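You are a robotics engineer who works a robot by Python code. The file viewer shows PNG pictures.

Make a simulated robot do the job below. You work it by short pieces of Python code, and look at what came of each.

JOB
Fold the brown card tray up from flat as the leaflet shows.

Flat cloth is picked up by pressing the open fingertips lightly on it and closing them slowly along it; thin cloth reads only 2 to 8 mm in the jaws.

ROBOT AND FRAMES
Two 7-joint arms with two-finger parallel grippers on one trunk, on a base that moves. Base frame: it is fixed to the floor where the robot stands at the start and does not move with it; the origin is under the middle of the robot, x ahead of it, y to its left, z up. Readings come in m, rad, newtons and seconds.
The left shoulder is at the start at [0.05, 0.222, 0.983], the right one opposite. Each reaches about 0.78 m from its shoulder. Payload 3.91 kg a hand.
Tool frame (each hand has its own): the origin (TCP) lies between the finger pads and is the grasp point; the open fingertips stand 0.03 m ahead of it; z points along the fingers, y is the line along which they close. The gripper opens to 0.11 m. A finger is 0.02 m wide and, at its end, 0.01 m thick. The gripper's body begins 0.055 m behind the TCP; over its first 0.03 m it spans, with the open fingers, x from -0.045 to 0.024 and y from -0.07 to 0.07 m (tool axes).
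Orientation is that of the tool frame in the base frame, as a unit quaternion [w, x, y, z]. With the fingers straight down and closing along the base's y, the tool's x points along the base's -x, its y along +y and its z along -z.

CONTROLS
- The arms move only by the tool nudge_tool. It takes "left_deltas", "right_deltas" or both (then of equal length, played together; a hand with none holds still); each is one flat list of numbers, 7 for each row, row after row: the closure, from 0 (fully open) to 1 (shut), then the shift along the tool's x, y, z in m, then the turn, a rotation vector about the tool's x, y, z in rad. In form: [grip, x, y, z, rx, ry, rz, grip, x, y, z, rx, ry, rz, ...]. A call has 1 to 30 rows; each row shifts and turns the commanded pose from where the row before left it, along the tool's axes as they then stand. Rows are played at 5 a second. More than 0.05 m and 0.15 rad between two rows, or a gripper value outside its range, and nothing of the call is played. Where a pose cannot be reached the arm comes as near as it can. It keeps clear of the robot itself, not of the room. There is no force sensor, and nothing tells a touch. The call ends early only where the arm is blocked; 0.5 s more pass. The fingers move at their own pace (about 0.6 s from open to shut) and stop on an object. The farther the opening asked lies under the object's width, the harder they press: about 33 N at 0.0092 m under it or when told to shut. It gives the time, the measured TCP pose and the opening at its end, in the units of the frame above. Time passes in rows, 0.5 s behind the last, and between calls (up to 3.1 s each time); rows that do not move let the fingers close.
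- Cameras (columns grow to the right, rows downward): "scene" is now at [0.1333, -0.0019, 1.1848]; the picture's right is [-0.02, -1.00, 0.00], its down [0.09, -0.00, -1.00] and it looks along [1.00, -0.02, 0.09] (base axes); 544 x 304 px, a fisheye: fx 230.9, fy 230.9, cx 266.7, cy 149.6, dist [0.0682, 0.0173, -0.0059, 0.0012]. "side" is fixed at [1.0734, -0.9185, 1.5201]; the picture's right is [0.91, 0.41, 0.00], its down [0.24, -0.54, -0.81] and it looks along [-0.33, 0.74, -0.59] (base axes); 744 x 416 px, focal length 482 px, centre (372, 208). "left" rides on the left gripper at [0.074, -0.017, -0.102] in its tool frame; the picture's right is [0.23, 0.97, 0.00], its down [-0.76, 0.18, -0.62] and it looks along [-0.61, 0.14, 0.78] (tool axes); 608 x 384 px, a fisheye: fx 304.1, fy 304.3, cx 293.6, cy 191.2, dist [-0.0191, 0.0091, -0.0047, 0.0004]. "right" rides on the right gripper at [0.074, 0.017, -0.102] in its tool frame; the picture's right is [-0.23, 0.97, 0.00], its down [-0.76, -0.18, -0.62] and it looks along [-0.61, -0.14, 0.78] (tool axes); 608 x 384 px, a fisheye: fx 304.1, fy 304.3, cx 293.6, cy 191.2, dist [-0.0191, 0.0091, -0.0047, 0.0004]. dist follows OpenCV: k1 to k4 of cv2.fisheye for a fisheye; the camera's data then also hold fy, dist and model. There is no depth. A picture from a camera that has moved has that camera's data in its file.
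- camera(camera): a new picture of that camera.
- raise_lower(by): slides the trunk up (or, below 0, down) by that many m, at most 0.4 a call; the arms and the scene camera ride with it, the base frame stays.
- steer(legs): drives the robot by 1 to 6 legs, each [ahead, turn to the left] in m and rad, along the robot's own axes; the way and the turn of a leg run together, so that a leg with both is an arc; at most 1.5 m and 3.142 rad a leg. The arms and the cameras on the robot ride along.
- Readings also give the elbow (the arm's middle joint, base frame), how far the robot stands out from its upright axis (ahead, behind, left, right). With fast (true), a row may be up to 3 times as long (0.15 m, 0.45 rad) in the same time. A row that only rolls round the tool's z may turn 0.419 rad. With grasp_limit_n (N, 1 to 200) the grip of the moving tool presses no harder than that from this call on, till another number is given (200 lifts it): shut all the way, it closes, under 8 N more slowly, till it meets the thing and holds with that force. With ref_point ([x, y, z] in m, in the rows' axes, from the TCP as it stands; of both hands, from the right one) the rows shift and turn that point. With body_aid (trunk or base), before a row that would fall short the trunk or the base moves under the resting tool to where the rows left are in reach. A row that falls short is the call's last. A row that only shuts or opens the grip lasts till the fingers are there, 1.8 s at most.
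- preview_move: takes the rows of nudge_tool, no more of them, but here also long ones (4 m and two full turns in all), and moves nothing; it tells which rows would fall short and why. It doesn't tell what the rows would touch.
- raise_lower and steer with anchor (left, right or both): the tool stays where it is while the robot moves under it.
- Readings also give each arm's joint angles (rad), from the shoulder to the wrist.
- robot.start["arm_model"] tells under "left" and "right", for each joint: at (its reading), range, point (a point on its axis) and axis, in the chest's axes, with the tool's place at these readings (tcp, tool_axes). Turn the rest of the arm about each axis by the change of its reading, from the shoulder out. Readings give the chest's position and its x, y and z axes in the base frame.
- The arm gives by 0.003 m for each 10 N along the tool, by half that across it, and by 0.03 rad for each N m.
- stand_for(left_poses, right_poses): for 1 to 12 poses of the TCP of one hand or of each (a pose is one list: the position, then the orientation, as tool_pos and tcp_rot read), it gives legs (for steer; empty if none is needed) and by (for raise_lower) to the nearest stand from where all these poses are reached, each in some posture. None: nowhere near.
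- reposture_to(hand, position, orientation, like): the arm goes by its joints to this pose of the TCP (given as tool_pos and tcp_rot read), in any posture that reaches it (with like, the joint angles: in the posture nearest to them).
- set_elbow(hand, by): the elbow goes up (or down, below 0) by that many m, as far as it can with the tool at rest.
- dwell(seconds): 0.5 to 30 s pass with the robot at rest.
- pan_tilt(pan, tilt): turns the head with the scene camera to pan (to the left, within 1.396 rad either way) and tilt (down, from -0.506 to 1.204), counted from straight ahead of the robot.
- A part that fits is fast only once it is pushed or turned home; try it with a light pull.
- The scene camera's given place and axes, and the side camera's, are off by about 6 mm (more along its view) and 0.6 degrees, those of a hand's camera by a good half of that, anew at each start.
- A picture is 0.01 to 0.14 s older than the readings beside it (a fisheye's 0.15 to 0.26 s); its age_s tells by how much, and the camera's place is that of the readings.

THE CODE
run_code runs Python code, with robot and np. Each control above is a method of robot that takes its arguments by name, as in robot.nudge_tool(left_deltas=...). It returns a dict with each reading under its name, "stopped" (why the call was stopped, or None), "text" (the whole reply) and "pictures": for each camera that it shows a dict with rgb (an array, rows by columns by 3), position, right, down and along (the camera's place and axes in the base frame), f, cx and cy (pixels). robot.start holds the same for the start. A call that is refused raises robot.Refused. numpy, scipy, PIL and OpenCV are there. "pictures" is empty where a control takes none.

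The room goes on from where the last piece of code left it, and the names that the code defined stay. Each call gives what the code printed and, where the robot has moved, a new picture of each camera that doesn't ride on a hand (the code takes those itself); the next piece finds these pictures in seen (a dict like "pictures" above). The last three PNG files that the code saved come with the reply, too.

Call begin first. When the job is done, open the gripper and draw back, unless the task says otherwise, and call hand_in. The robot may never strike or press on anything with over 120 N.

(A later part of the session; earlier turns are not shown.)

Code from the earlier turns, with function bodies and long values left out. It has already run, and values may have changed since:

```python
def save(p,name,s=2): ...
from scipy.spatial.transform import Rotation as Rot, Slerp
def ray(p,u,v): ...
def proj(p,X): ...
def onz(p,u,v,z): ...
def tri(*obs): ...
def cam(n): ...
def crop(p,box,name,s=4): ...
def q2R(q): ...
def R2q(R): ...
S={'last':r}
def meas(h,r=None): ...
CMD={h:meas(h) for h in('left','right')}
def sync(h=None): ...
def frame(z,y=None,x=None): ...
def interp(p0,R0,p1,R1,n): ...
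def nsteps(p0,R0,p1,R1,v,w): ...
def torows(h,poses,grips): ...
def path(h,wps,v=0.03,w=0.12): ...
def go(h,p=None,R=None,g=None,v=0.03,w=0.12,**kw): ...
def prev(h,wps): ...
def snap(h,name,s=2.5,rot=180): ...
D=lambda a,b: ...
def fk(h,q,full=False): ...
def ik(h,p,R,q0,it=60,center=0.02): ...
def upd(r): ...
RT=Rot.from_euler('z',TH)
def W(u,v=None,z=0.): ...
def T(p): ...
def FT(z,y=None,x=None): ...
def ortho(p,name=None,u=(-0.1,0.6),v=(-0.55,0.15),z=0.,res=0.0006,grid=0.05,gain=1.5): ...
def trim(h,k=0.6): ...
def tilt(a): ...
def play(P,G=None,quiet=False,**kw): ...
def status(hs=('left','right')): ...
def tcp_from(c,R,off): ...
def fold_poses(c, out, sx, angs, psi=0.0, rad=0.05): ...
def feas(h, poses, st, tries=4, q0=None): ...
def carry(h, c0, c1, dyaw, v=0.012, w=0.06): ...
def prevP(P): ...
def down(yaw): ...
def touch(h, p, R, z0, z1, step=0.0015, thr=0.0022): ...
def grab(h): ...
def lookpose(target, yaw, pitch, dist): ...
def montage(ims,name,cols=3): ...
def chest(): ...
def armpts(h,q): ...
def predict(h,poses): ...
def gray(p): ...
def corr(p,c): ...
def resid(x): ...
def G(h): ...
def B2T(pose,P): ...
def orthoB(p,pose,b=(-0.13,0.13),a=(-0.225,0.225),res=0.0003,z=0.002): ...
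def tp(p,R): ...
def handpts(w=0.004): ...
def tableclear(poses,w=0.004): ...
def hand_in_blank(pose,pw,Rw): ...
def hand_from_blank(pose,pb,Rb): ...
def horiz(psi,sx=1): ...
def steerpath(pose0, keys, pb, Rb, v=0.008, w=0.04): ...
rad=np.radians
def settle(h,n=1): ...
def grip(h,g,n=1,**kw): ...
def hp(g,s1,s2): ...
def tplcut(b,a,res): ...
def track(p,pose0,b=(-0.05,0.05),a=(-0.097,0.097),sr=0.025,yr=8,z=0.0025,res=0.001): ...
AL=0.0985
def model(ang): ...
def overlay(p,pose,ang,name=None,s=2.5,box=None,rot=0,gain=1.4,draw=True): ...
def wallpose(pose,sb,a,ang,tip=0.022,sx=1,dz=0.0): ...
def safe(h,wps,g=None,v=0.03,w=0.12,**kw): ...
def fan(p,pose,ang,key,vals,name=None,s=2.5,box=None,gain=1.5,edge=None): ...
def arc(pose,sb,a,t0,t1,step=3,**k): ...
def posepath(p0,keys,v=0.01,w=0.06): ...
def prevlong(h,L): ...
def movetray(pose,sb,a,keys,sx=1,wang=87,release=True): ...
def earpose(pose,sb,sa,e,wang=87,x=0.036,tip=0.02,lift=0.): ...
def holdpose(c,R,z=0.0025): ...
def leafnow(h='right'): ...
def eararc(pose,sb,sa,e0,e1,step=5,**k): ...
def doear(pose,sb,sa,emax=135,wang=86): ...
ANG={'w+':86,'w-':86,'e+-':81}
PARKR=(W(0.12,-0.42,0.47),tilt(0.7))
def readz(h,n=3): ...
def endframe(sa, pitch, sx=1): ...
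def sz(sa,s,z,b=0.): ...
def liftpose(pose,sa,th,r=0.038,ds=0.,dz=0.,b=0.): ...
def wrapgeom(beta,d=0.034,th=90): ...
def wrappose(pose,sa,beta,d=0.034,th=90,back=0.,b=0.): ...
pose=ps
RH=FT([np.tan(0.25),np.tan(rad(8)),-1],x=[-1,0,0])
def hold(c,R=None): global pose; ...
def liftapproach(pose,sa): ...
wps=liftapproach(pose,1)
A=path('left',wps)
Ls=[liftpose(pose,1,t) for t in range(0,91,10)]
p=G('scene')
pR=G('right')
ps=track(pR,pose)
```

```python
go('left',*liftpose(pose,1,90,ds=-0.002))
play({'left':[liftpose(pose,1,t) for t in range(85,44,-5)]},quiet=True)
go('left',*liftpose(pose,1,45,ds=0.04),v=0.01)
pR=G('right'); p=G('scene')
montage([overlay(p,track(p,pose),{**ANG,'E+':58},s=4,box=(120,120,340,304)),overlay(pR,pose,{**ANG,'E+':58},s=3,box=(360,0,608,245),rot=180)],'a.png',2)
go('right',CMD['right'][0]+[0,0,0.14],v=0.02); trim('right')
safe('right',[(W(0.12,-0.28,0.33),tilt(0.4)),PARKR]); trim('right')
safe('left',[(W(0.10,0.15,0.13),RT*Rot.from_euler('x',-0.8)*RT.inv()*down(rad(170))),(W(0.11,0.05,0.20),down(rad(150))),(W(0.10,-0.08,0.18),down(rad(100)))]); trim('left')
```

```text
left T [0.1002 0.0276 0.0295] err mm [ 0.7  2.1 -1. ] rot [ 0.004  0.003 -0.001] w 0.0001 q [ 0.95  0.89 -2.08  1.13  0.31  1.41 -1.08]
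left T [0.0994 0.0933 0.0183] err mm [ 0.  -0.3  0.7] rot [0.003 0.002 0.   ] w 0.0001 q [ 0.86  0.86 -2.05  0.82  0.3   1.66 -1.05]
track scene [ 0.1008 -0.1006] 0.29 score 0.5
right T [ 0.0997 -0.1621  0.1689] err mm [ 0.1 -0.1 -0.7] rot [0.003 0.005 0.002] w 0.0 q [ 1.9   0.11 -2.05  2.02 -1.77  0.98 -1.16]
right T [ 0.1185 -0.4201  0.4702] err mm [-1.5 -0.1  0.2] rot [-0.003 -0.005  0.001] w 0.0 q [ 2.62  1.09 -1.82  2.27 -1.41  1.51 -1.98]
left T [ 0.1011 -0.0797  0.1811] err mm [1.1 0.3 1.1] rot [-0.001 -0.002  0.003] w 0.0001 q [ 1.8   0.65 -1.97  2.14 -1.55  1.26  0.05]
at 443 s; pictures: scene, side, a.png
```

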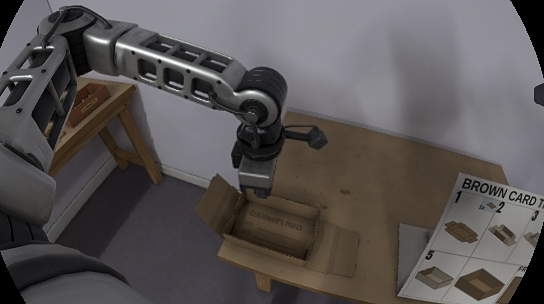

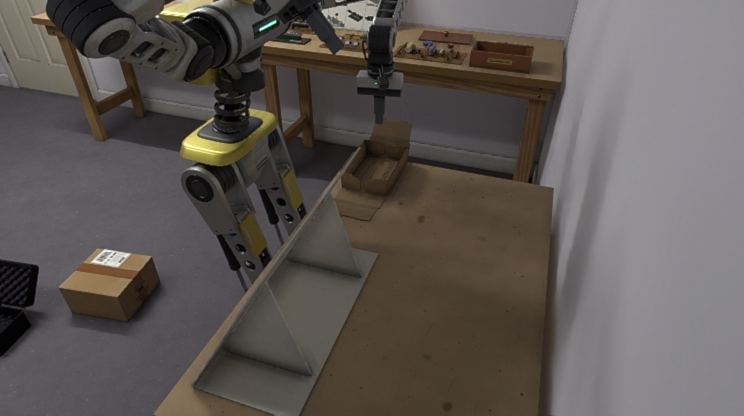

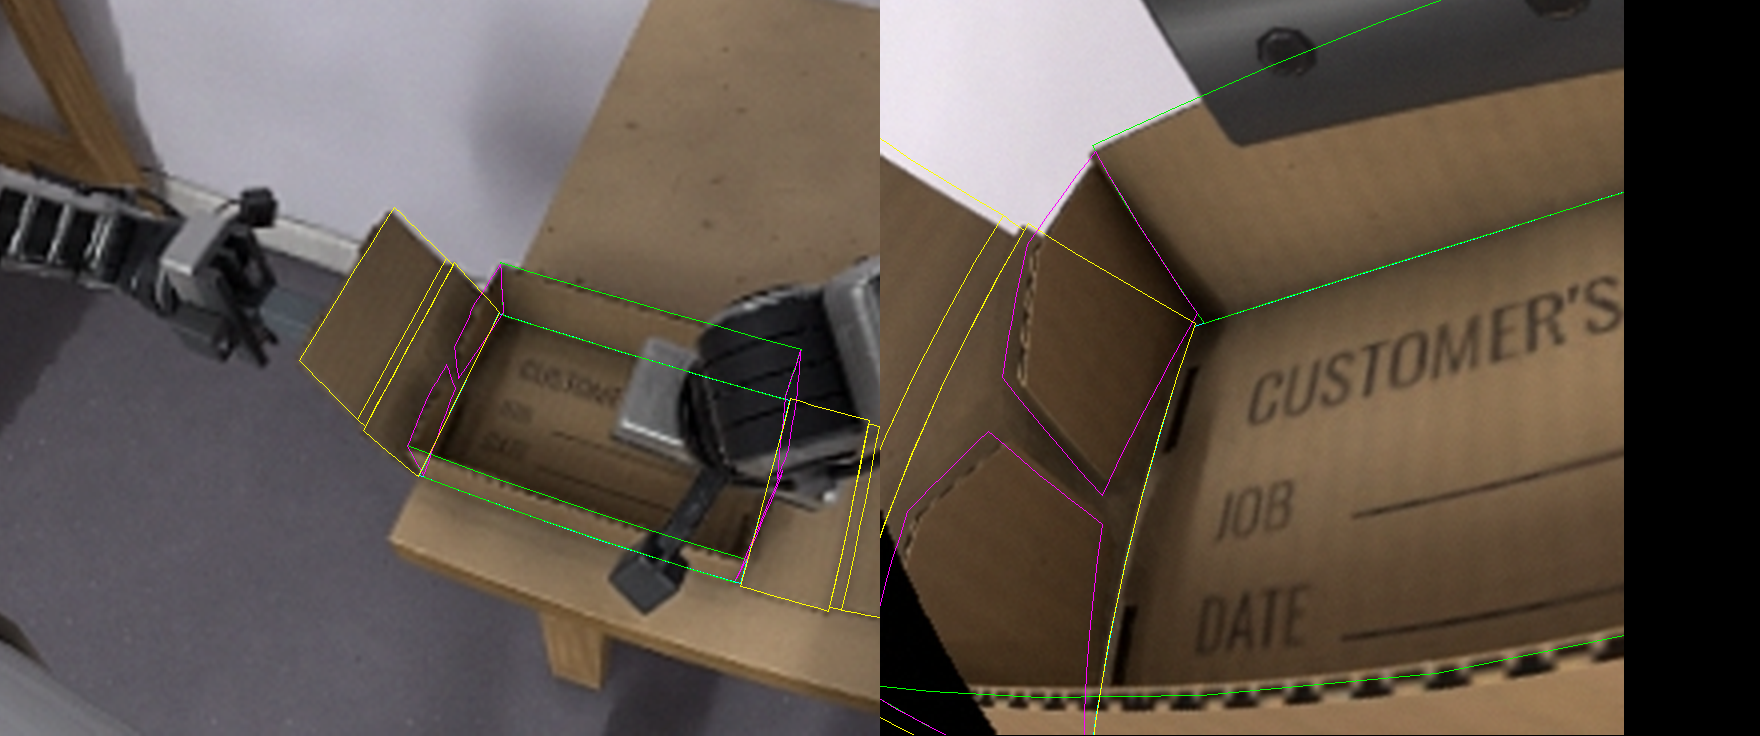

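```python
ANG['E+']=57
ps=movetray(pose,-1,0.0,[(0.15,-0.14,rad(30)),(0.17,-0.16,rad(90)),(0.15,-0.14,rad(150)),(0.10,-0.101,rad(180))],sx=-1,wang=86)
if ps is not None:
    pose=ps
    safe('left',[(W(0.15,-0.06,0.19),down(rad(230))),(W(0.08,0.12,0.17),down(rad(140)))],g=1.0); trim('left')
    p=G('scene'); overlay(p,track(p,pose),ANG,'a.png',4,(130,100,400,304))
```

```text
every row is in reach {'leaf': np.float64(0.177), 'table': np.float64(0.245), 'err': np.float64(0.0002), 'margin': np.float64(0.22), 'q': array([ 0.99,  0.49, -1.34,  1.65, -2.02,  1.58,  2.67])}
left T [ 0.0352 -0.1016  0.0536] err mm [ 0.2  2.2 -2. ] rot [0.001 0.003 0.005] w 0.0023 q [ 1.52  0.47 -2.19  2.2  -2.09  1.11  0.32]
left T [ 0.1645 -0.0996  0.0542] err mm [-0.5  1.4 -2.4] rot [-0.001 -0.003 -0.001] w 0.0026 q [ 1.3   0.51 -1.76  1.66 -1.78  1.3   2.77]
track left [ 0.0987 -0.0997] 179.85 score 0.77
left T [0.0798 0.1211 0.168 ] err mm [-0.2  1.1 -2. ] rot [-0.004 -0.001  0.004] w 0.0 q [ 1.52  1.41 -1.72  2.22 -1.69  1.41  0.12]
track scene [ 0.1002 -0.0976] 180.76 score 0.47
at 466 s; pictures: scene, side, a.png
```

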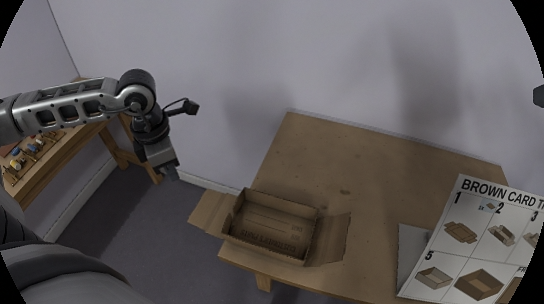

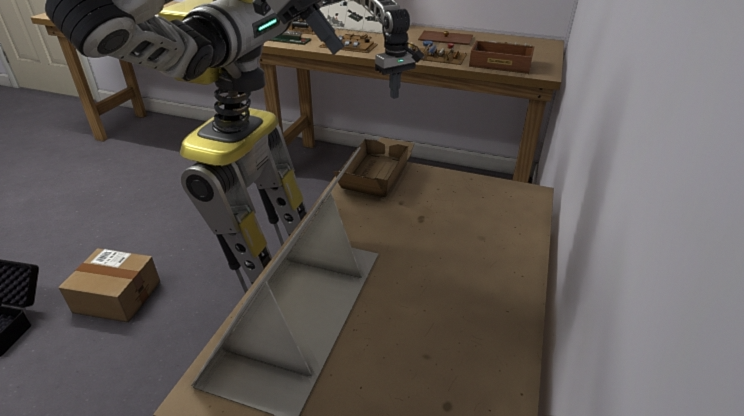

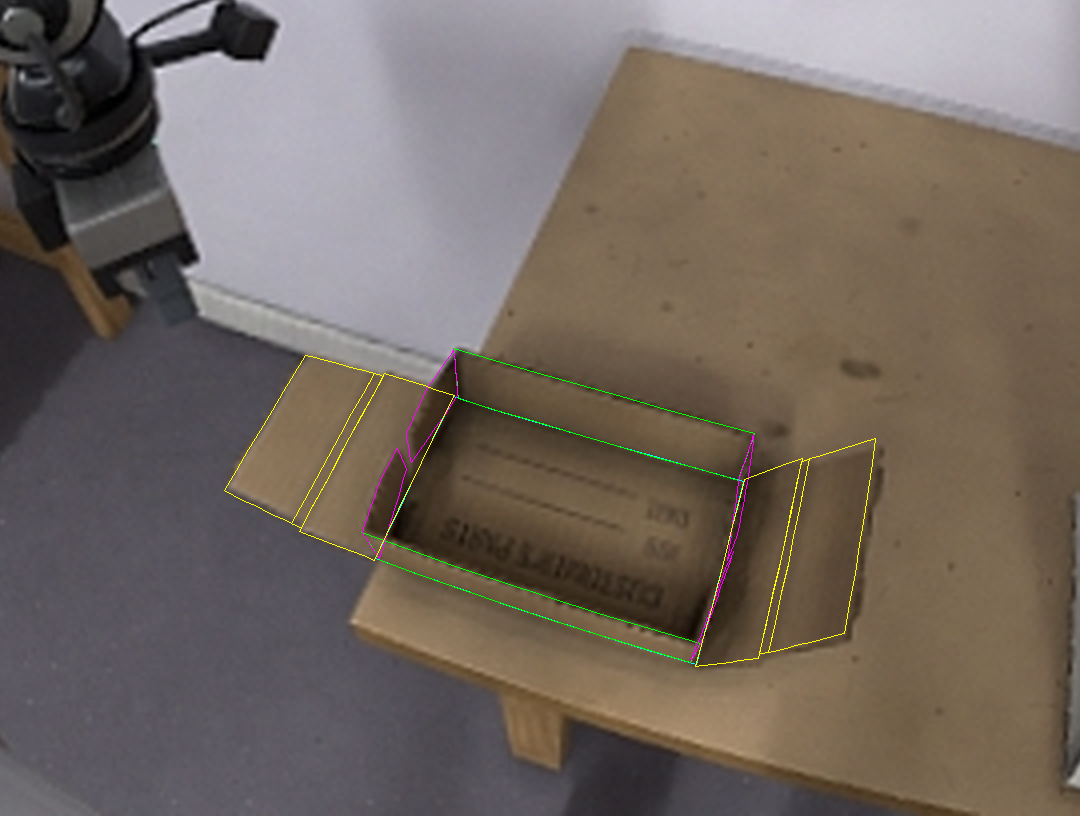

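```python
ANG['E+']=54
safe('right',[(W(0.12,-0.28,0.33),tilt(0.4))]); trim('right')
if hold((0.106,-0.156)):
    wps=liftapproach(pose,-1); A=path('left',wps); print([T(w[0]) for w in wps])
    Ls=[liftpose(pose,-1,t) for t in range(0,91,10)]
    t=prevlong('left',A+Ls); print(tableclear(A,0.0),t)
    if t.startswith('every') and play({'left':A}):
        settle('left')
        go('left',*liftpose(pose,-1,0,ds=0.003),v=0.005)
        play({'left':[liftpose(pose,-1,t,ds=0.003*max(0,1-t/30)) for t in list(range(4,61,4))+list(range(63,91,3))]})
        p=G('scene'); pR=G('right'); ps=track(pR,pose)
        montage([overlay(p,track(p,pose),{**ANG,'E-':90},s=4,box=(120,120,340,304)),overlay(pR,ps,{**ANG,'E-':90},s=3,box=(360,0,608,245),rot=180)],'a.png',2)
```

```text
right T [ 0.1195 -0.2807  0.328 ] err mm [-0.5 -0.7 -2. ] rot [ 0.    -0.001 -0.003] w 0.0 q [ 2.3   0.53 -1.91  2.22 -1.44  1.27 -1.52]
right T [ 0.0979 -0.156   0.1757] err mm [-0.7  4.1  0.6] rot [ 0.001 -0.002  0.005] w 0.0 q [ 1.91  0.11 -2.02  2.02 -1.74  1.01 -1.17]
track right [ 0.0998 -0.1002] 180.53 score 0.54
[(np.float64(2.0), np.float64(2.6)), (np.float64(0.5), np.float64(0.6)), (np.float64(-1.0), np.float64(0.1)), (np.float64(-2.5), np.float64(-0.2)), (np.float64(-4.0), np.float64(-0.0))] (np.float64(0.139), 8, array([ 0.1026, -0.4036,  0.4004]))
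track right [ 0.1    -0.1002] 179.86 score 0.56
[array([0.0055, 0.0985, 0.098 ]), array([0.0055, 0.0785, 0.038 ]), array([ 0.0055,  0.0785, -0.032 ]), array([ 0.1005,  0.0783, -0.032 ]), array([ 0.1004,  0.0703, -0.032 ])]
0.0438 every row is in reach
left T [ 0.0994  0.0694 -0.0315] err mm [-1.  -0.9  0.5] rot [-0.001 -0.     0.001] w 0.0 q [ 0.73  0.68 -2.    0.57  0.33  1.72 -1.07]
left T [ 0.1003  0.0681 -0.011 ] err mm [-0.1 -1.2 -1. ] rot [0.001 0.    0.001] w 0.0 q [ 0.83  0.79 -2.08  0.79  0.35  1.63 -1.09]
left T [0.0987 0.0327 0.0315] err mm [-1.7  1.9  1. ] rot [0.001 0.    0.001] w 0.0 q [ 0.96  0.93 -2.07  1.17  0.29  1.4  -1.06]
track right [ 0.1005 -0.1006] 179.02 score 0.38
track scene [ 0.1014 -0.098 ] 180.7 score 0.5
at 489 s; pictures: scene, side, a.png
```

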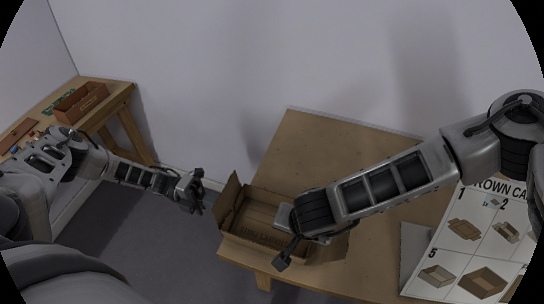

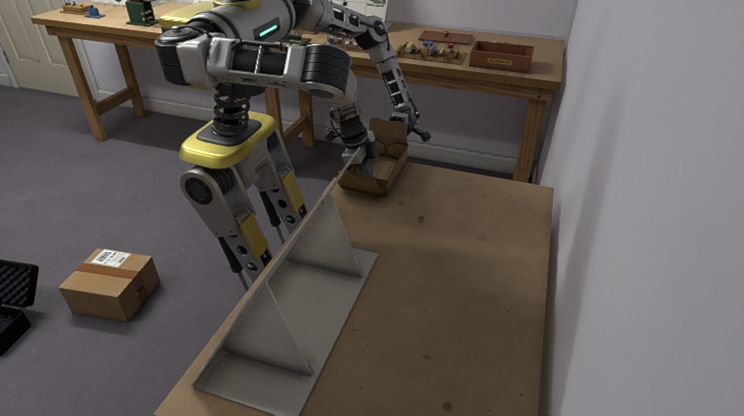

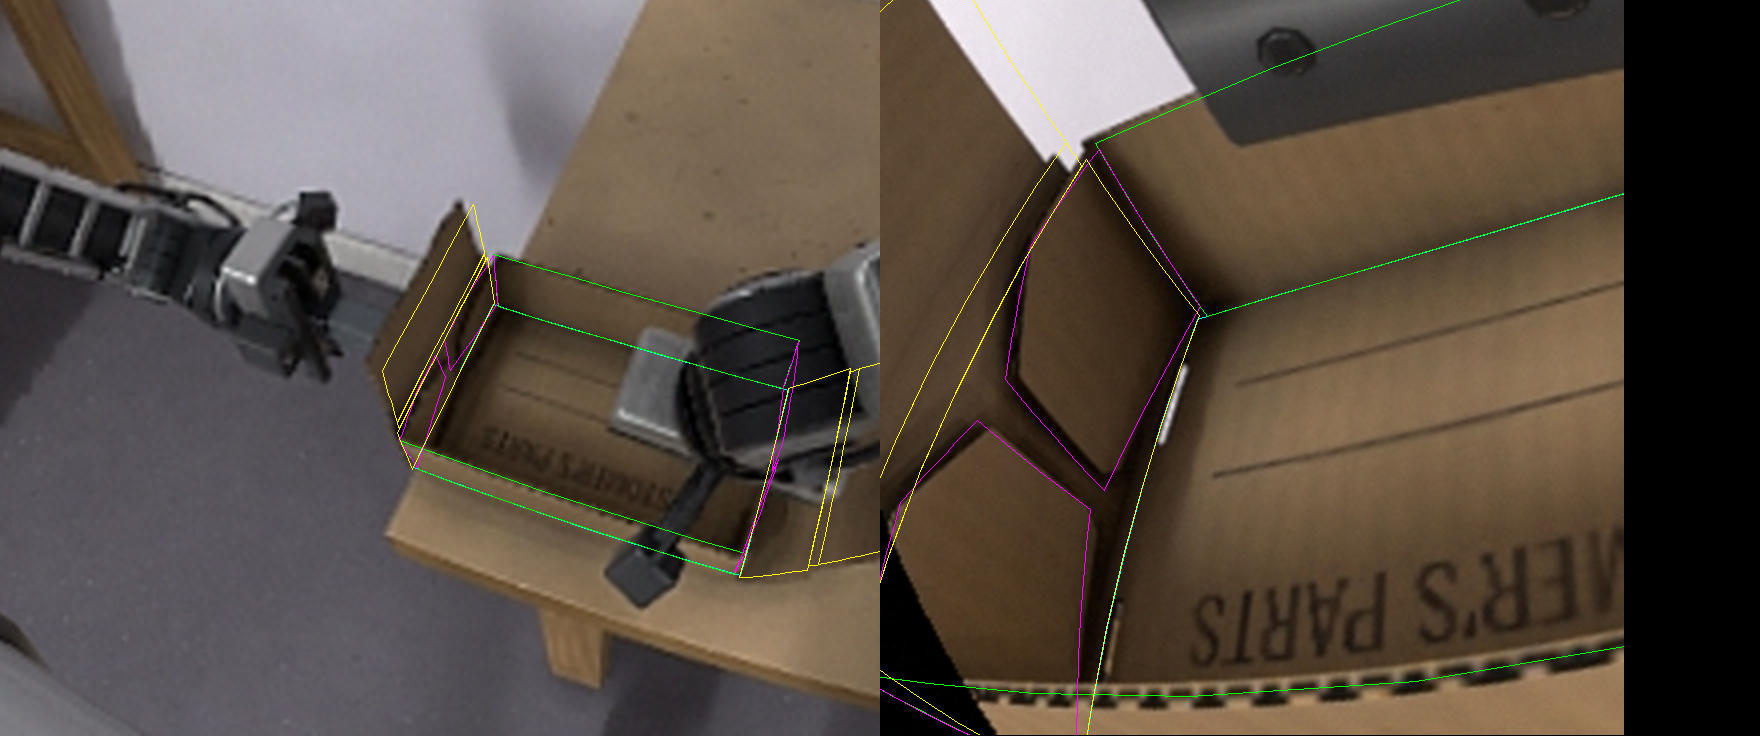

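```python
pose=np.array([0.1002,-0.1002,rad(180.2)])
gw=lambda w:float(np.clip(1-w/0.11,0,1))
def wrap(pose,sa,b0,b1,step=4,**k):
    n=max(1,int(np.ceil(abs(b1-b0)/step)));o=[wrappose(pose,sa,b,**k) for b in np.linspace(b0,b1,n+1)[1:]]
    return [x[0] for x in o],[gw(x[1]) for x in o]
(p0,R0),w0=wrappose(pose,-1,0)
Lw,Gw=wrap(pose,-1,0,180,step=10)
print(prevP({'left':[(p0,R0)]+Lw}))
trim('left')
L=interp(*CMD['left'],p0,R0,12); play({'left':L},{'left':list(np.linspace(1,gw(w0),13)[1:])})
def look2(pose,ang,name='a.png'):
    p=G('scene'); pR=G('right'); pL=G('left')
    montage([overlay(p,track(p,pose),ang,s=3.4,box=(120,120,340,290)),overlay(pR,pose,ang,s=2.4,box=(300,0,608,240),rot=180),overlay(pL,pose,ang,s=2,box=(110,0,484,288)),overlay(G('side'),pose,ang,s=6,box=(320,105,444,201),draw=False)],name,2); return p,pR,pL
L,Gs=wrap(pose,-1,0,60); play({'left':L},{'left':Gs})
o=look2(pose,{**ANG,'E-':90,'S-':30,'F-':30})
```

```text
every row is in reach
left T [0.0996 0.0308 0.0558] err mm [-0.1  0.  -1.7] rot [ 0.004 -0.001 -0.003] w 0.0752 q [ 1.03  1.   -2.06  1.29  0.26  1.34 -1.03]
left T [0.1009 0.0092 0.0657] err mm [ 1.1 -0.5  1.1] rot [-0.004 -0.002 -0.002] w 0.0684 q [ 1.4   1.17 -2.21  1.74 -0.22  0.73 -0.58]
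track scene [ 0.0998 -0.0989] 179.98 score 0.39
at 495 s; pictures: scene, side, a.png
```

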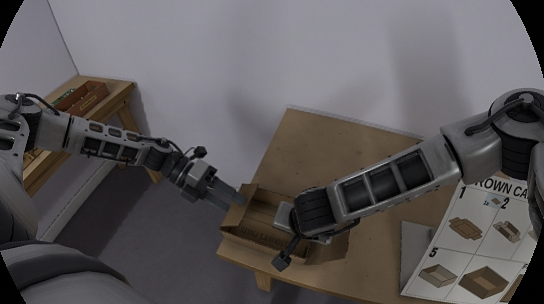

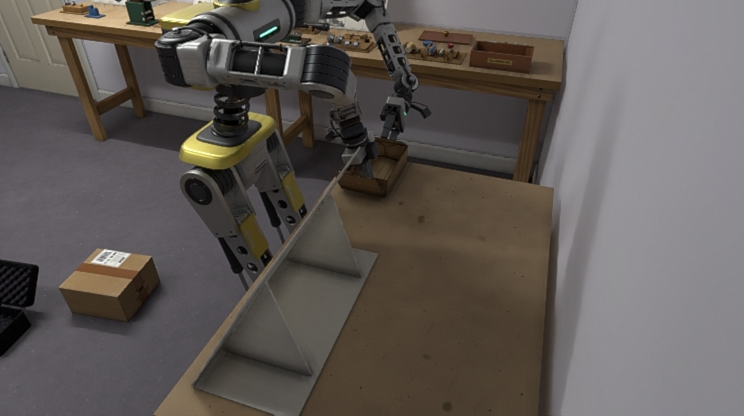

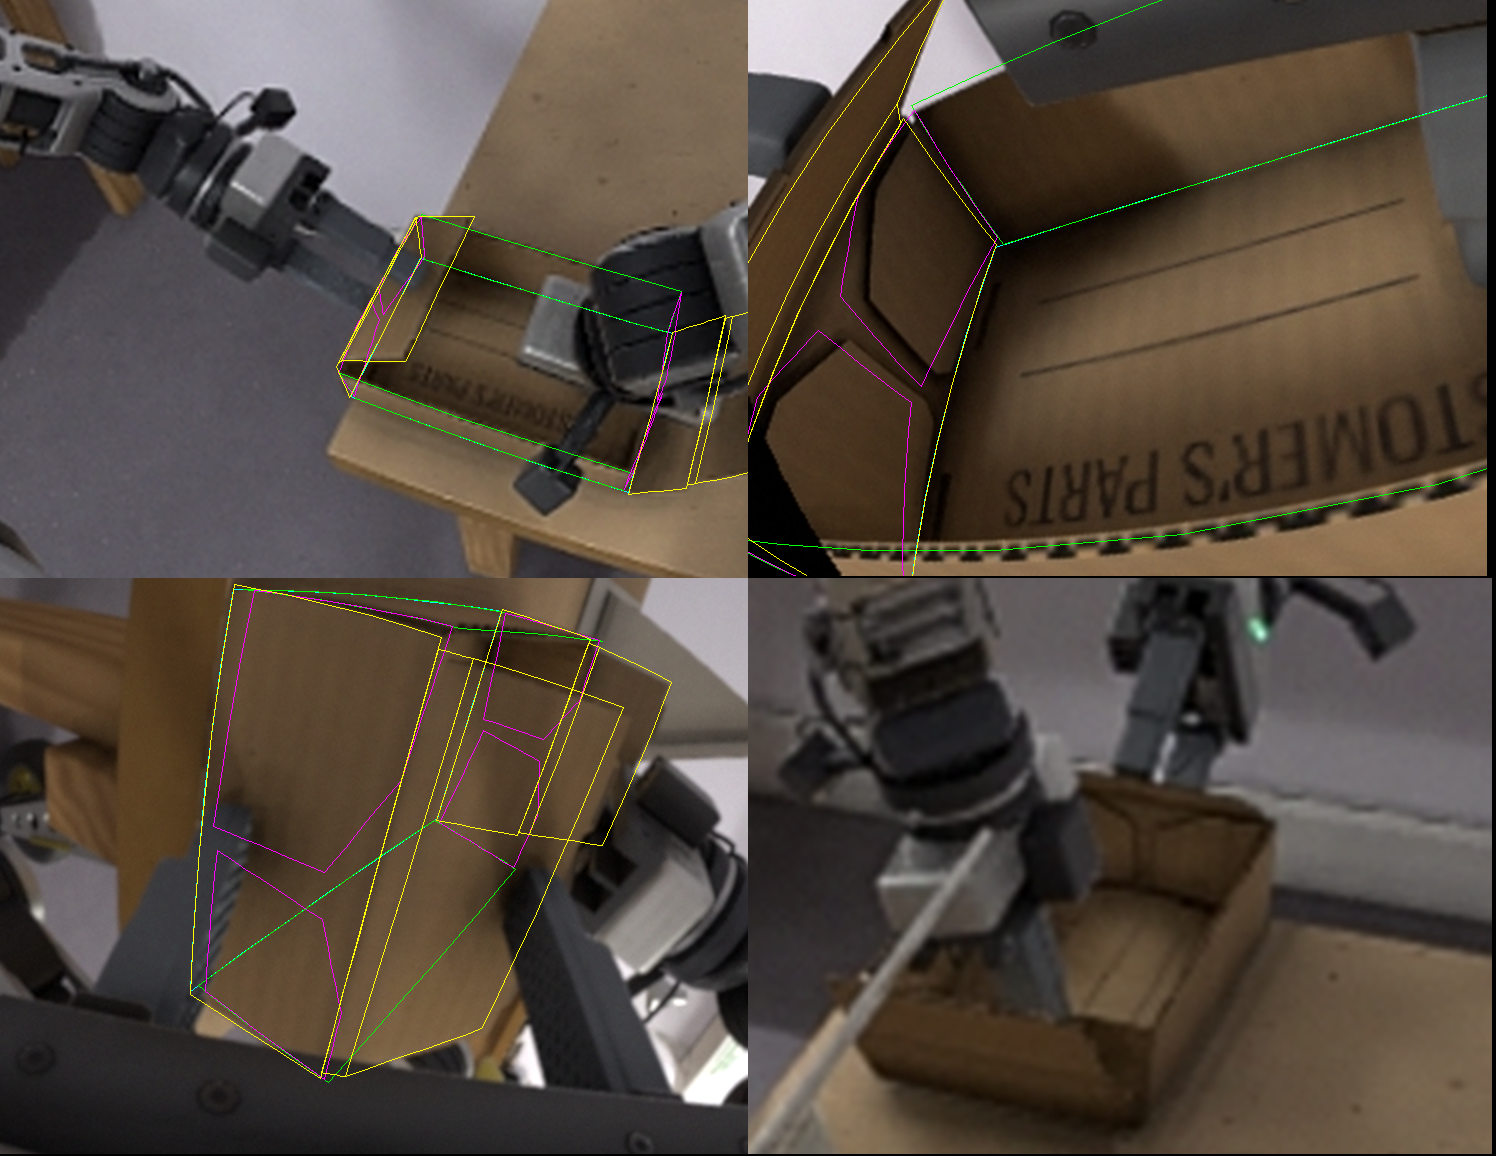

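```python
L,Gs=wrap(pose,-1,60,125); play({'left':L},{'left':Gs})
def look2(pose,ang,name='a.png',draw=False):
    p=G('scene'); pR=G('right'); pL=G('left')
    montage([overlay(p,pose,ang,s=3.4,box=(120,120,340,290),draw=False),overlay(pR,pose,ang,s=2.4,box=(300,0,608,240),rot=180,draw=draw,gain=1.8),overlay(pL,pose,ang,s=2,box=(110,0,484,288),draw=draw,gain=1.8),overlay(G('side'),pose,ang,s=6,box=(320,105,444,201),draw=False)],name,2); return p,pR,pL
o=look2(pose,{**ANG,'E-':90,'S-':62,'F-':63},draw=True)
```

```text
left T [ 0.1005 -0.007   0.056 ] err mm [ 0.6 -2.6 -0.5] rot [-0.001  0.    -0.   ] w 0.0431 q [ 1.54  1.07 -2.18  2.   -1.46  0.63  0.73]
at 499 s; pictures: scene, side, a.png
```

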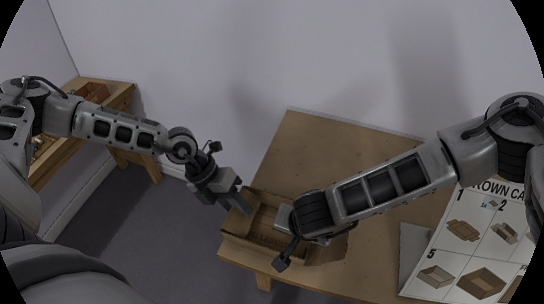

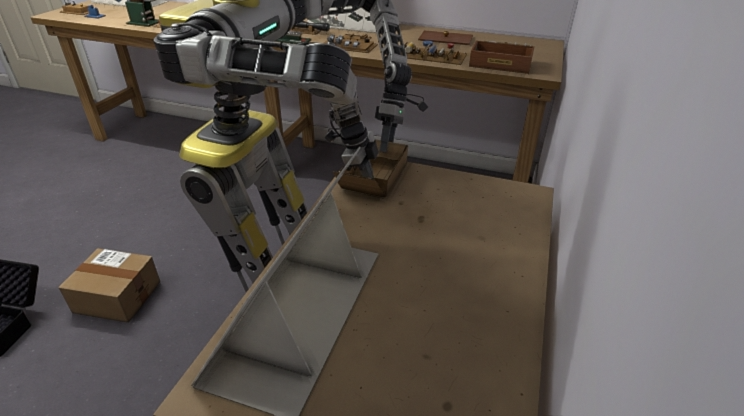

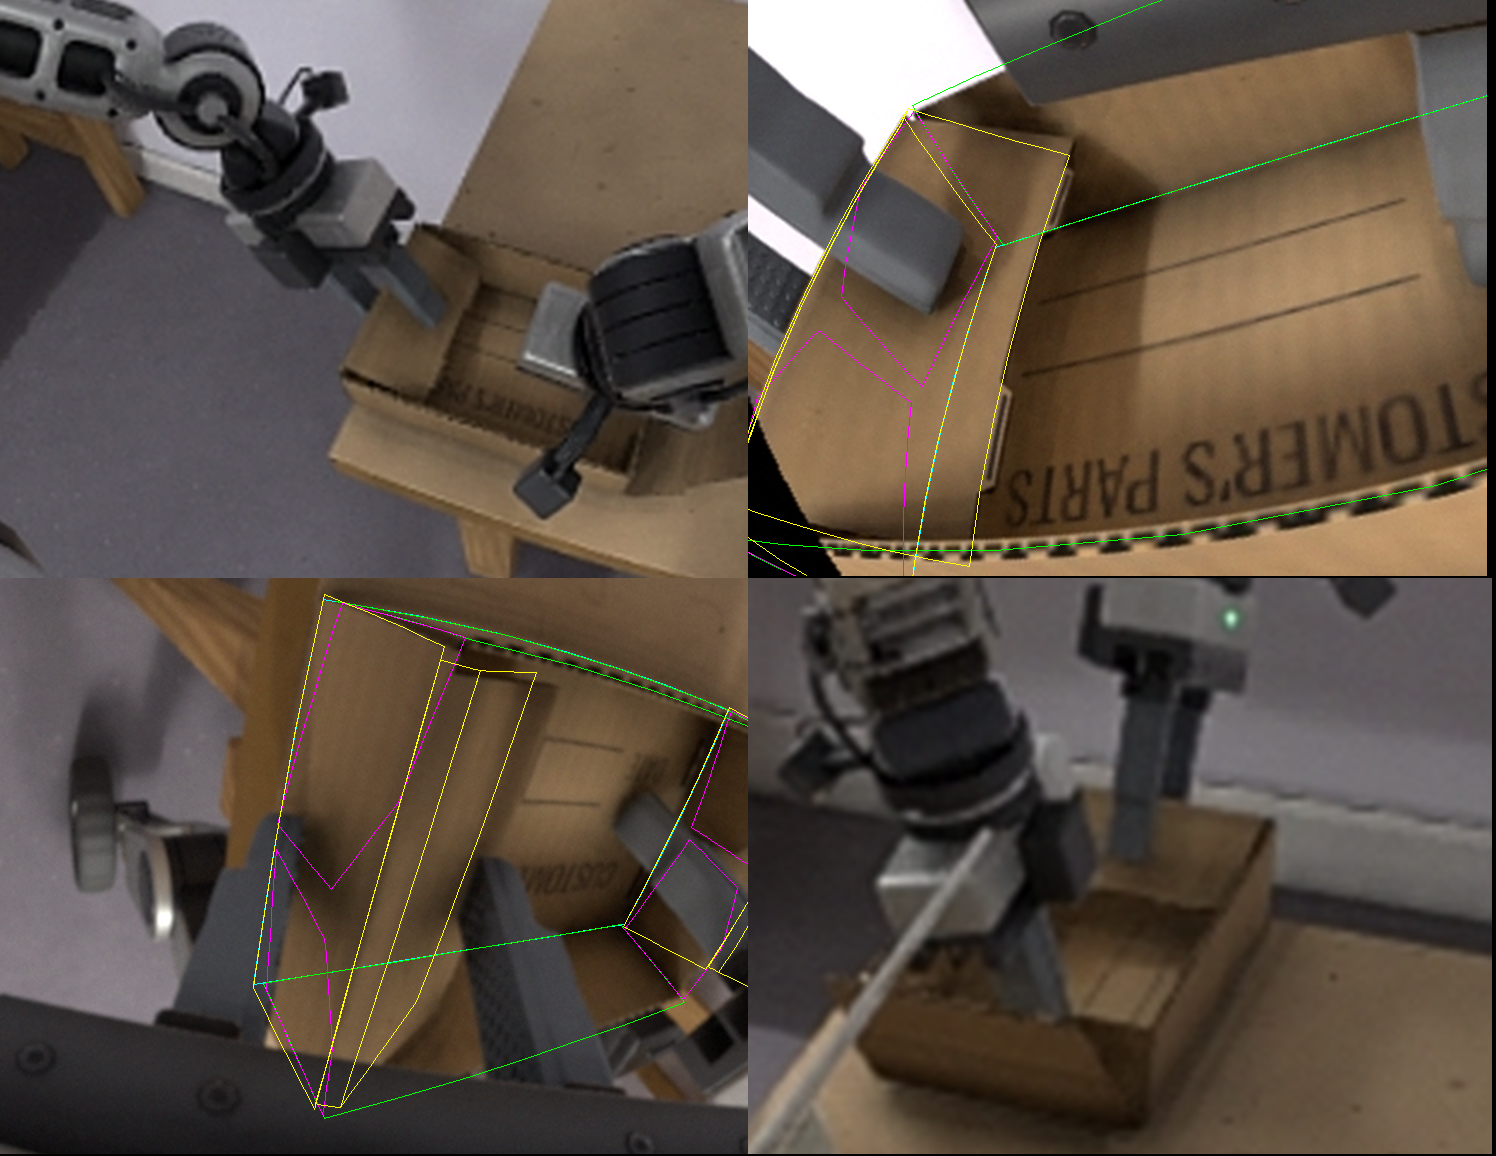

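```python
trim('left',0.5)
L,Gs=wrap(pose,-1,125,165,step=3); play({'left':L},{'left':Gs},grasp_limit_n=20)
o=look2(pose,{**ANG,'E-':90,'S-':82,'F-':83})
```

```text
left T [ 0.0998 -0.0066  0.052 ] err mm [-0.1 -1.   0.9] rot [-0.003 -0.003 -0.002] w 0.0213 q [ 1.62  0.9  -2.2   2.08 -1.8   0.92  1.21]
at 502 s; pictures: scene, side, a.png
```

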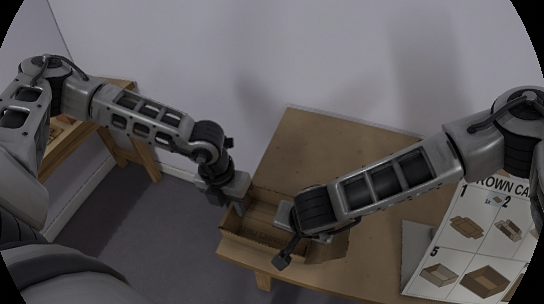

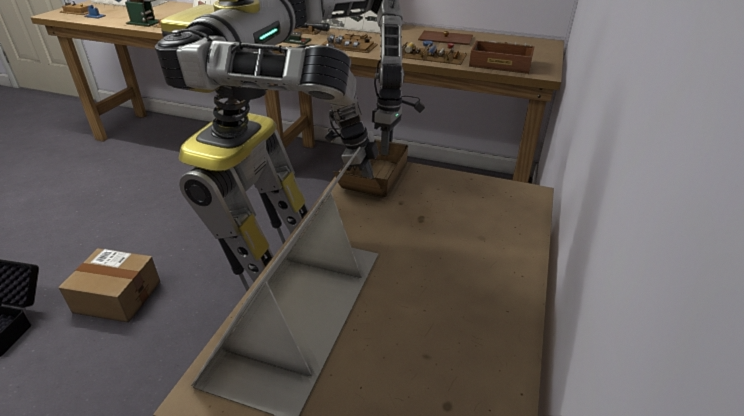

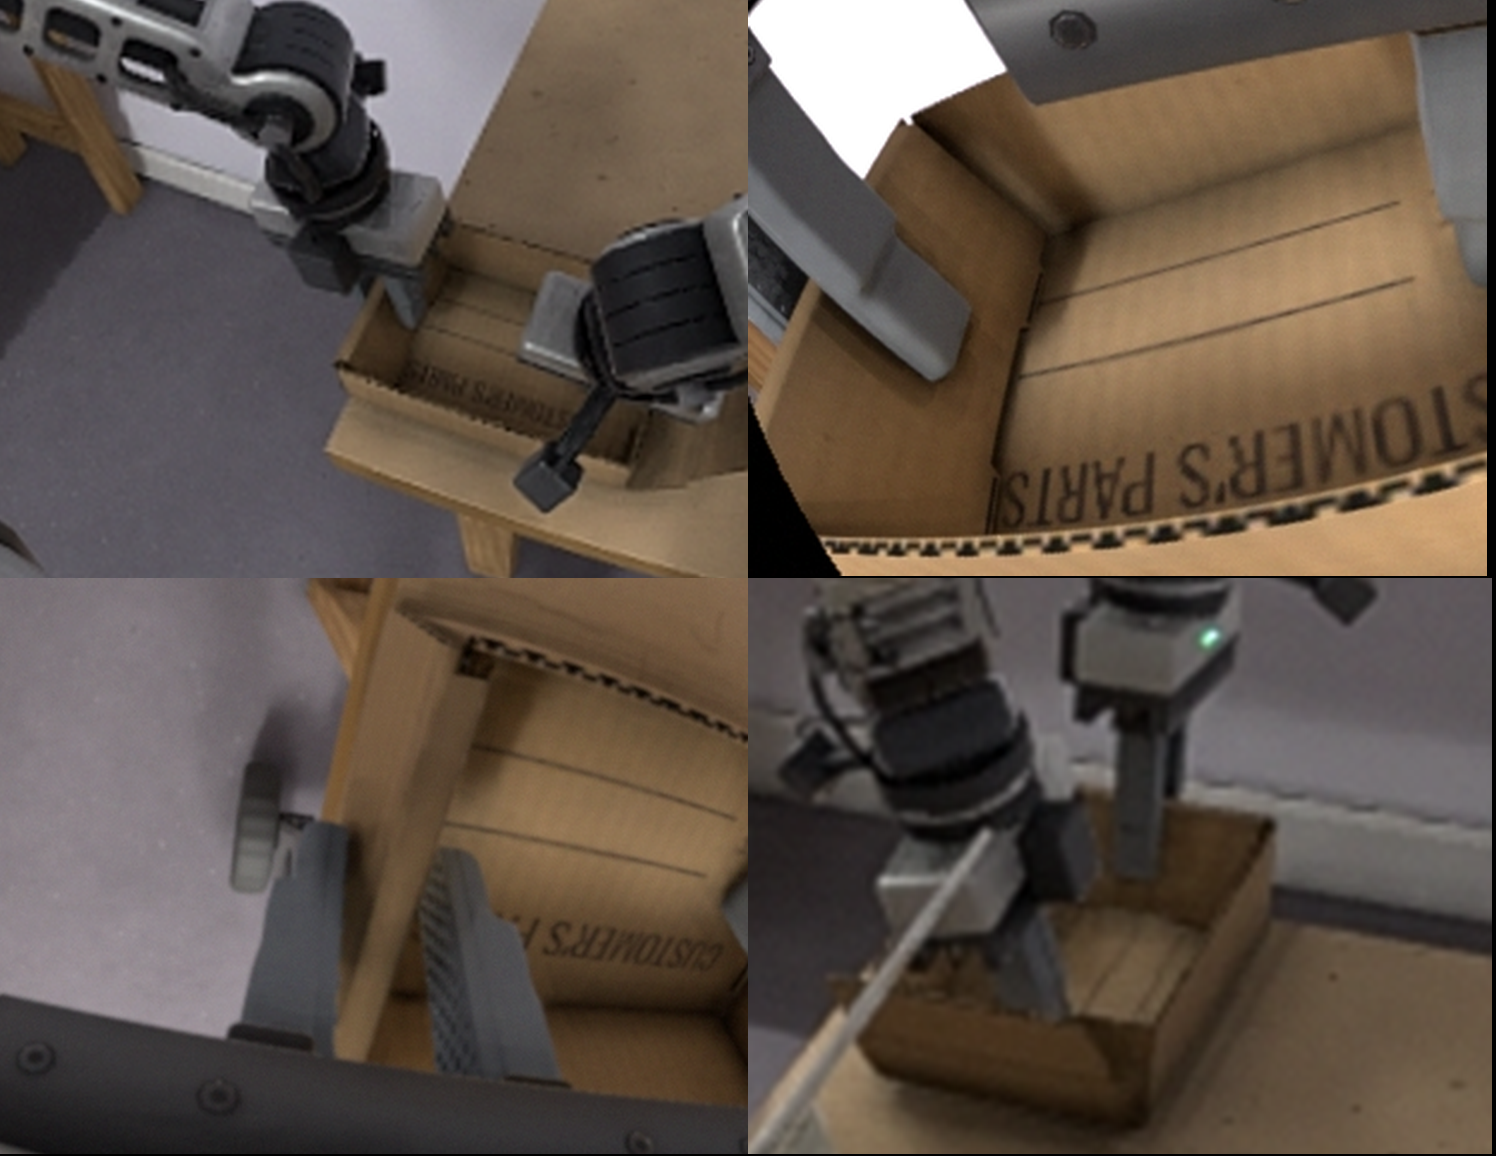

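```python
L,Gs=wrap(pose,-1,165,180,step=2.5); play({'left':L},{'left':Gs},grasp_limit_n=20)
o=look2(pose,{**ANG,'E-':90,'S-':90,'F-':90},'a.png')
grip('left',gw(0.008),2)
o=look2(pose,{**ANG,'E-':90,'S-':90,'F-':90},'b.png')
```

```text
left T [ 0.1008 -0.008   0.0536] err mm [ 0.9 -2.8  3.6] rot [-0.026 -0.005 -0.004] w 0.0197 q [ 1.64  0.83 -2.18  2.09 -1.82  1.04  1.3 ]
left T [ 0.1008 -0.008   0.0536] err mm [ 0.9 -2.8  3.6] rot [-0.022 -0.003 -0.004] w 0.0197 q [ 1.64  0.83 -2.18  2.09 -1.82  1.04  1.3 ]
at 504 s; pictures: scene, side, a.png, b.png
```

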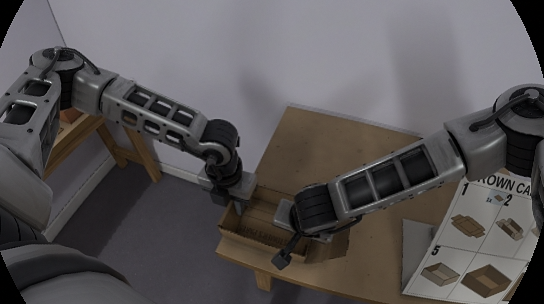

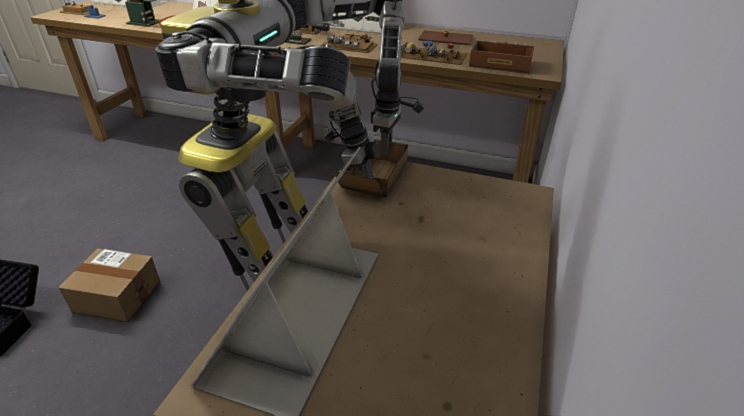

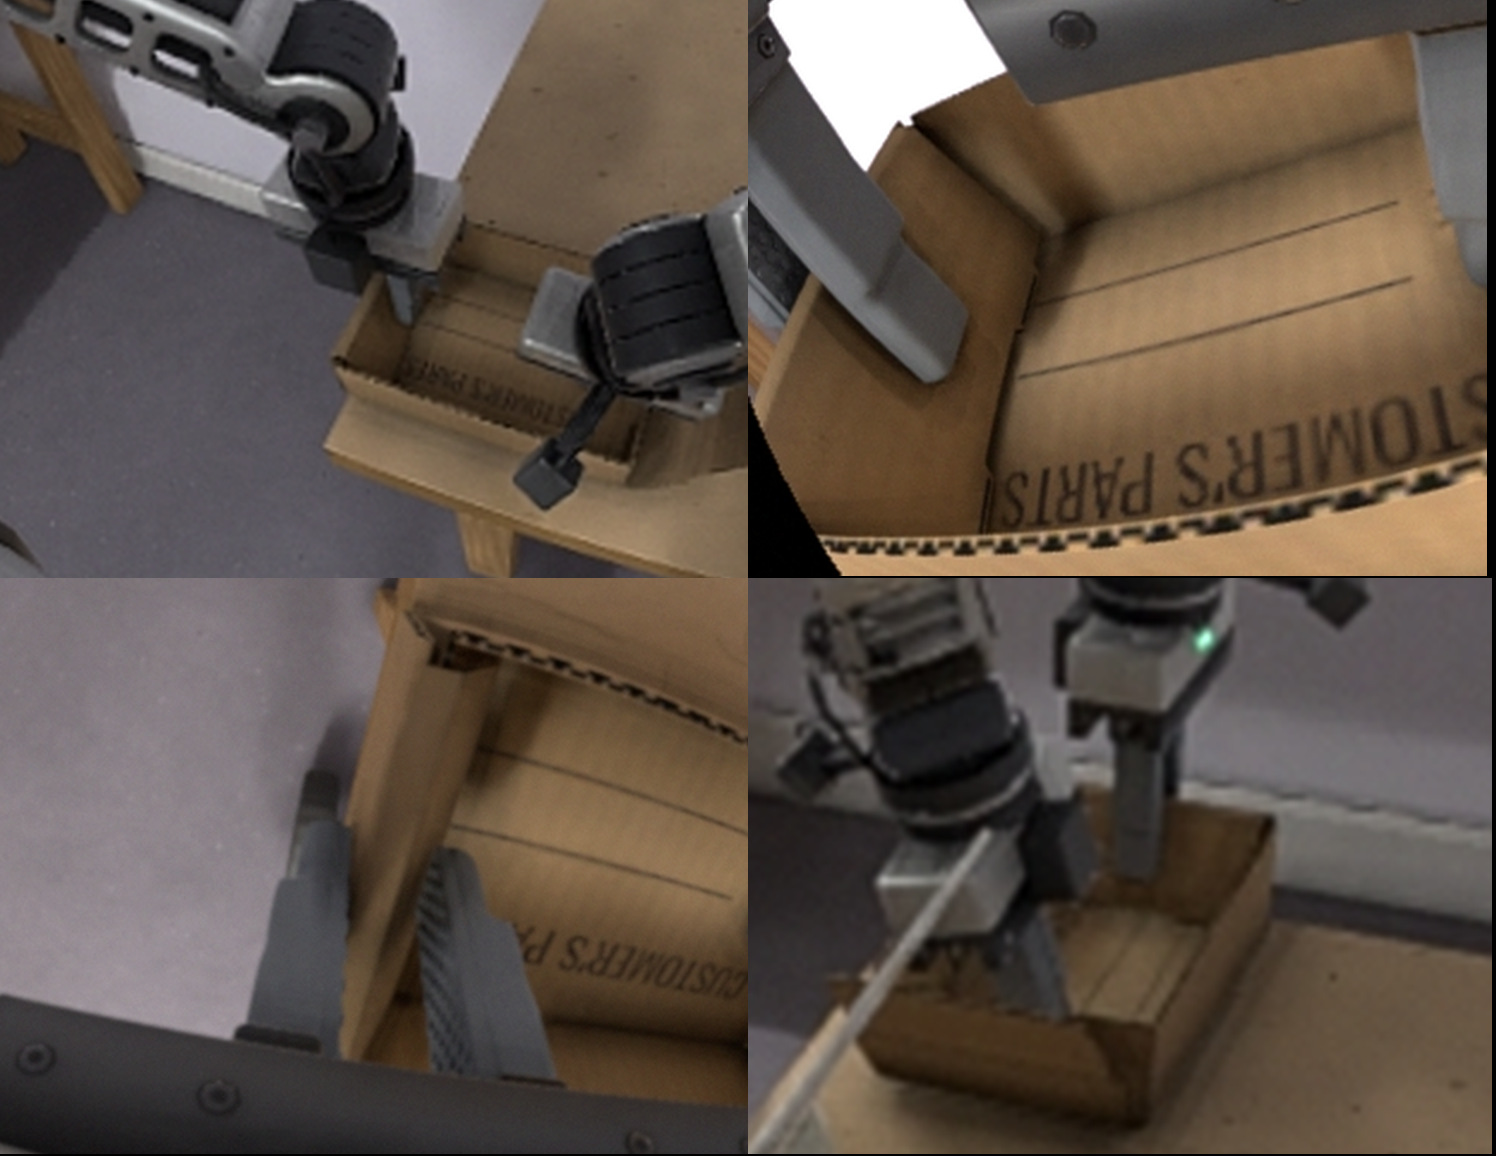

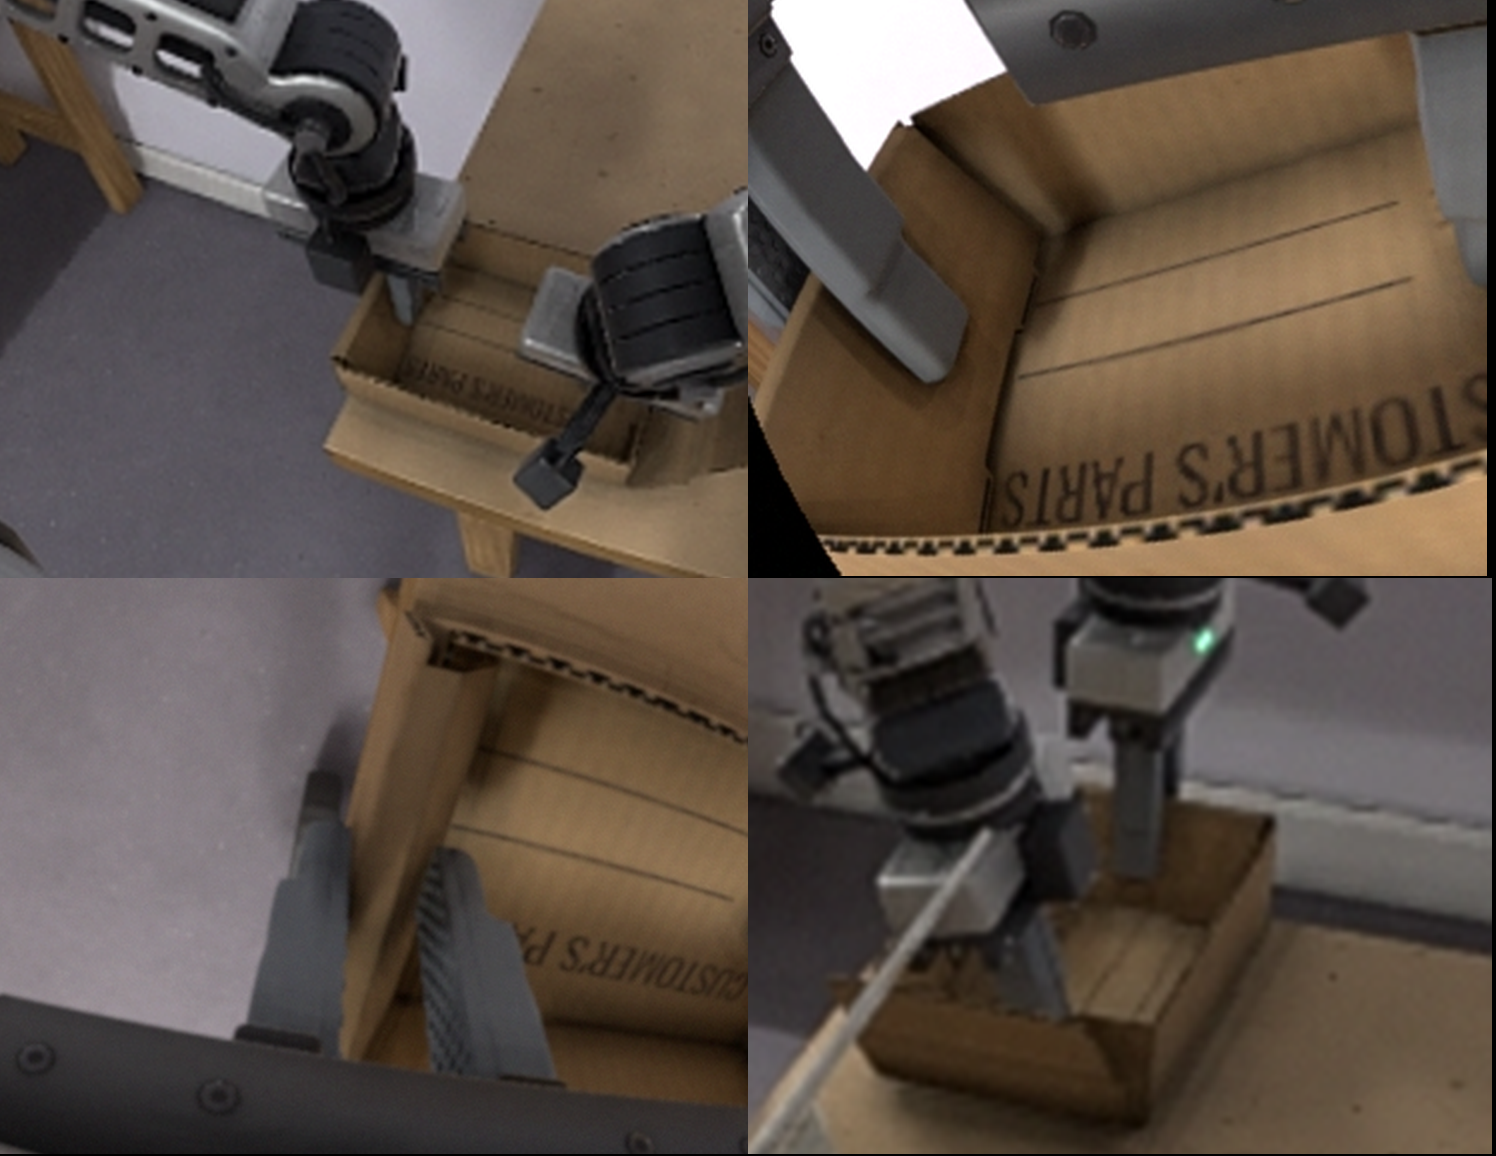

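```python
def sqpose(pose,sa,w,pitch,sA=0.0025,zA=0.021,b=0.):
    R=endframe(sa,rad(pitch));p=sz(sa,sA,zA,b)+R.apply([0,w/2,-0.03]);return hand_from_blank(pose,p,R)
def wd(h='left'): return S['last'][h+'_gripper_width']
def tipA(pose,sa):
    p,R=meas('left');pb,Rb=hand_in_blank(pose,p+R.apply([0,-wd()/2,0.03]),R);return round((sa*pb[1]-AL)*1000,1),round(pb[2]*1000,1)
pose=track(G('right'),pose,sr=0.008,yr=2)*[0,1,0]+pose*[1,0,1]
print(tipA(pose,-1))
for pitch in(90,87,84,81):
    play({'left':[sqpose(pose,-1,wd(),pitch,zA=0.023)]*2},{'left':gw(0.008)},grasp_limit_n=15); print(pitch,wd(),tipA(pose,-1))
    if wd()<0.015: break
o=look2(pose,ANG,'a.png')
```

```text
track right [ 0.0995 -0.0977] 180.11 score 0.36
(np.float64(0.4), np.float64(23.4))
left T [ 0.1008 -0.008   0.0537] err mm [ 0.9 -1.4  0.7] rot [-0.02  -0.003 -0.002] w 0.0198 q [ 1.64  0.83 -2.18  2.09 -1.83  1.04  1.31]
90 0.0198 (np.float64(0.5), np.float64(23.5))
left T [ 0.0988 -0.0057  0.0538] err mm [-1.1 -0.7  0.3] rot [ 0.003 -0.006 -0.004] w 0.0191 q [ 1.63  0.86 -2.18  2.09 -1.82  1.02  1.28]
87 0.0191 (np.float64(1.6), np.float64(23.4))
left T [ 0.0986 -0.0033  0.0553] err mm [-1.3 -0.2  1.5] rot [ 0.005 -0.002 -0.006] w 0.0185 q [ 1.63  0.9  -2.17  2.09 -1.8   0.98  1.23]
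84 0.0185 (np.float64(2.2), np.float64(24.5))
left T [ 0.0989 -0.0009  0.0555] err mm [-1.   0.3  1.4] rot [ 0.003 -0.005 -0.004] w 0.0186 q [ 1.62  0.95 -2.17  2.09 -1.78  0.93  1.17]
81 0.0186 (np.float64(2.9), np.float64(24.4))
at 506 s; pictures: scene, side, a.png
```

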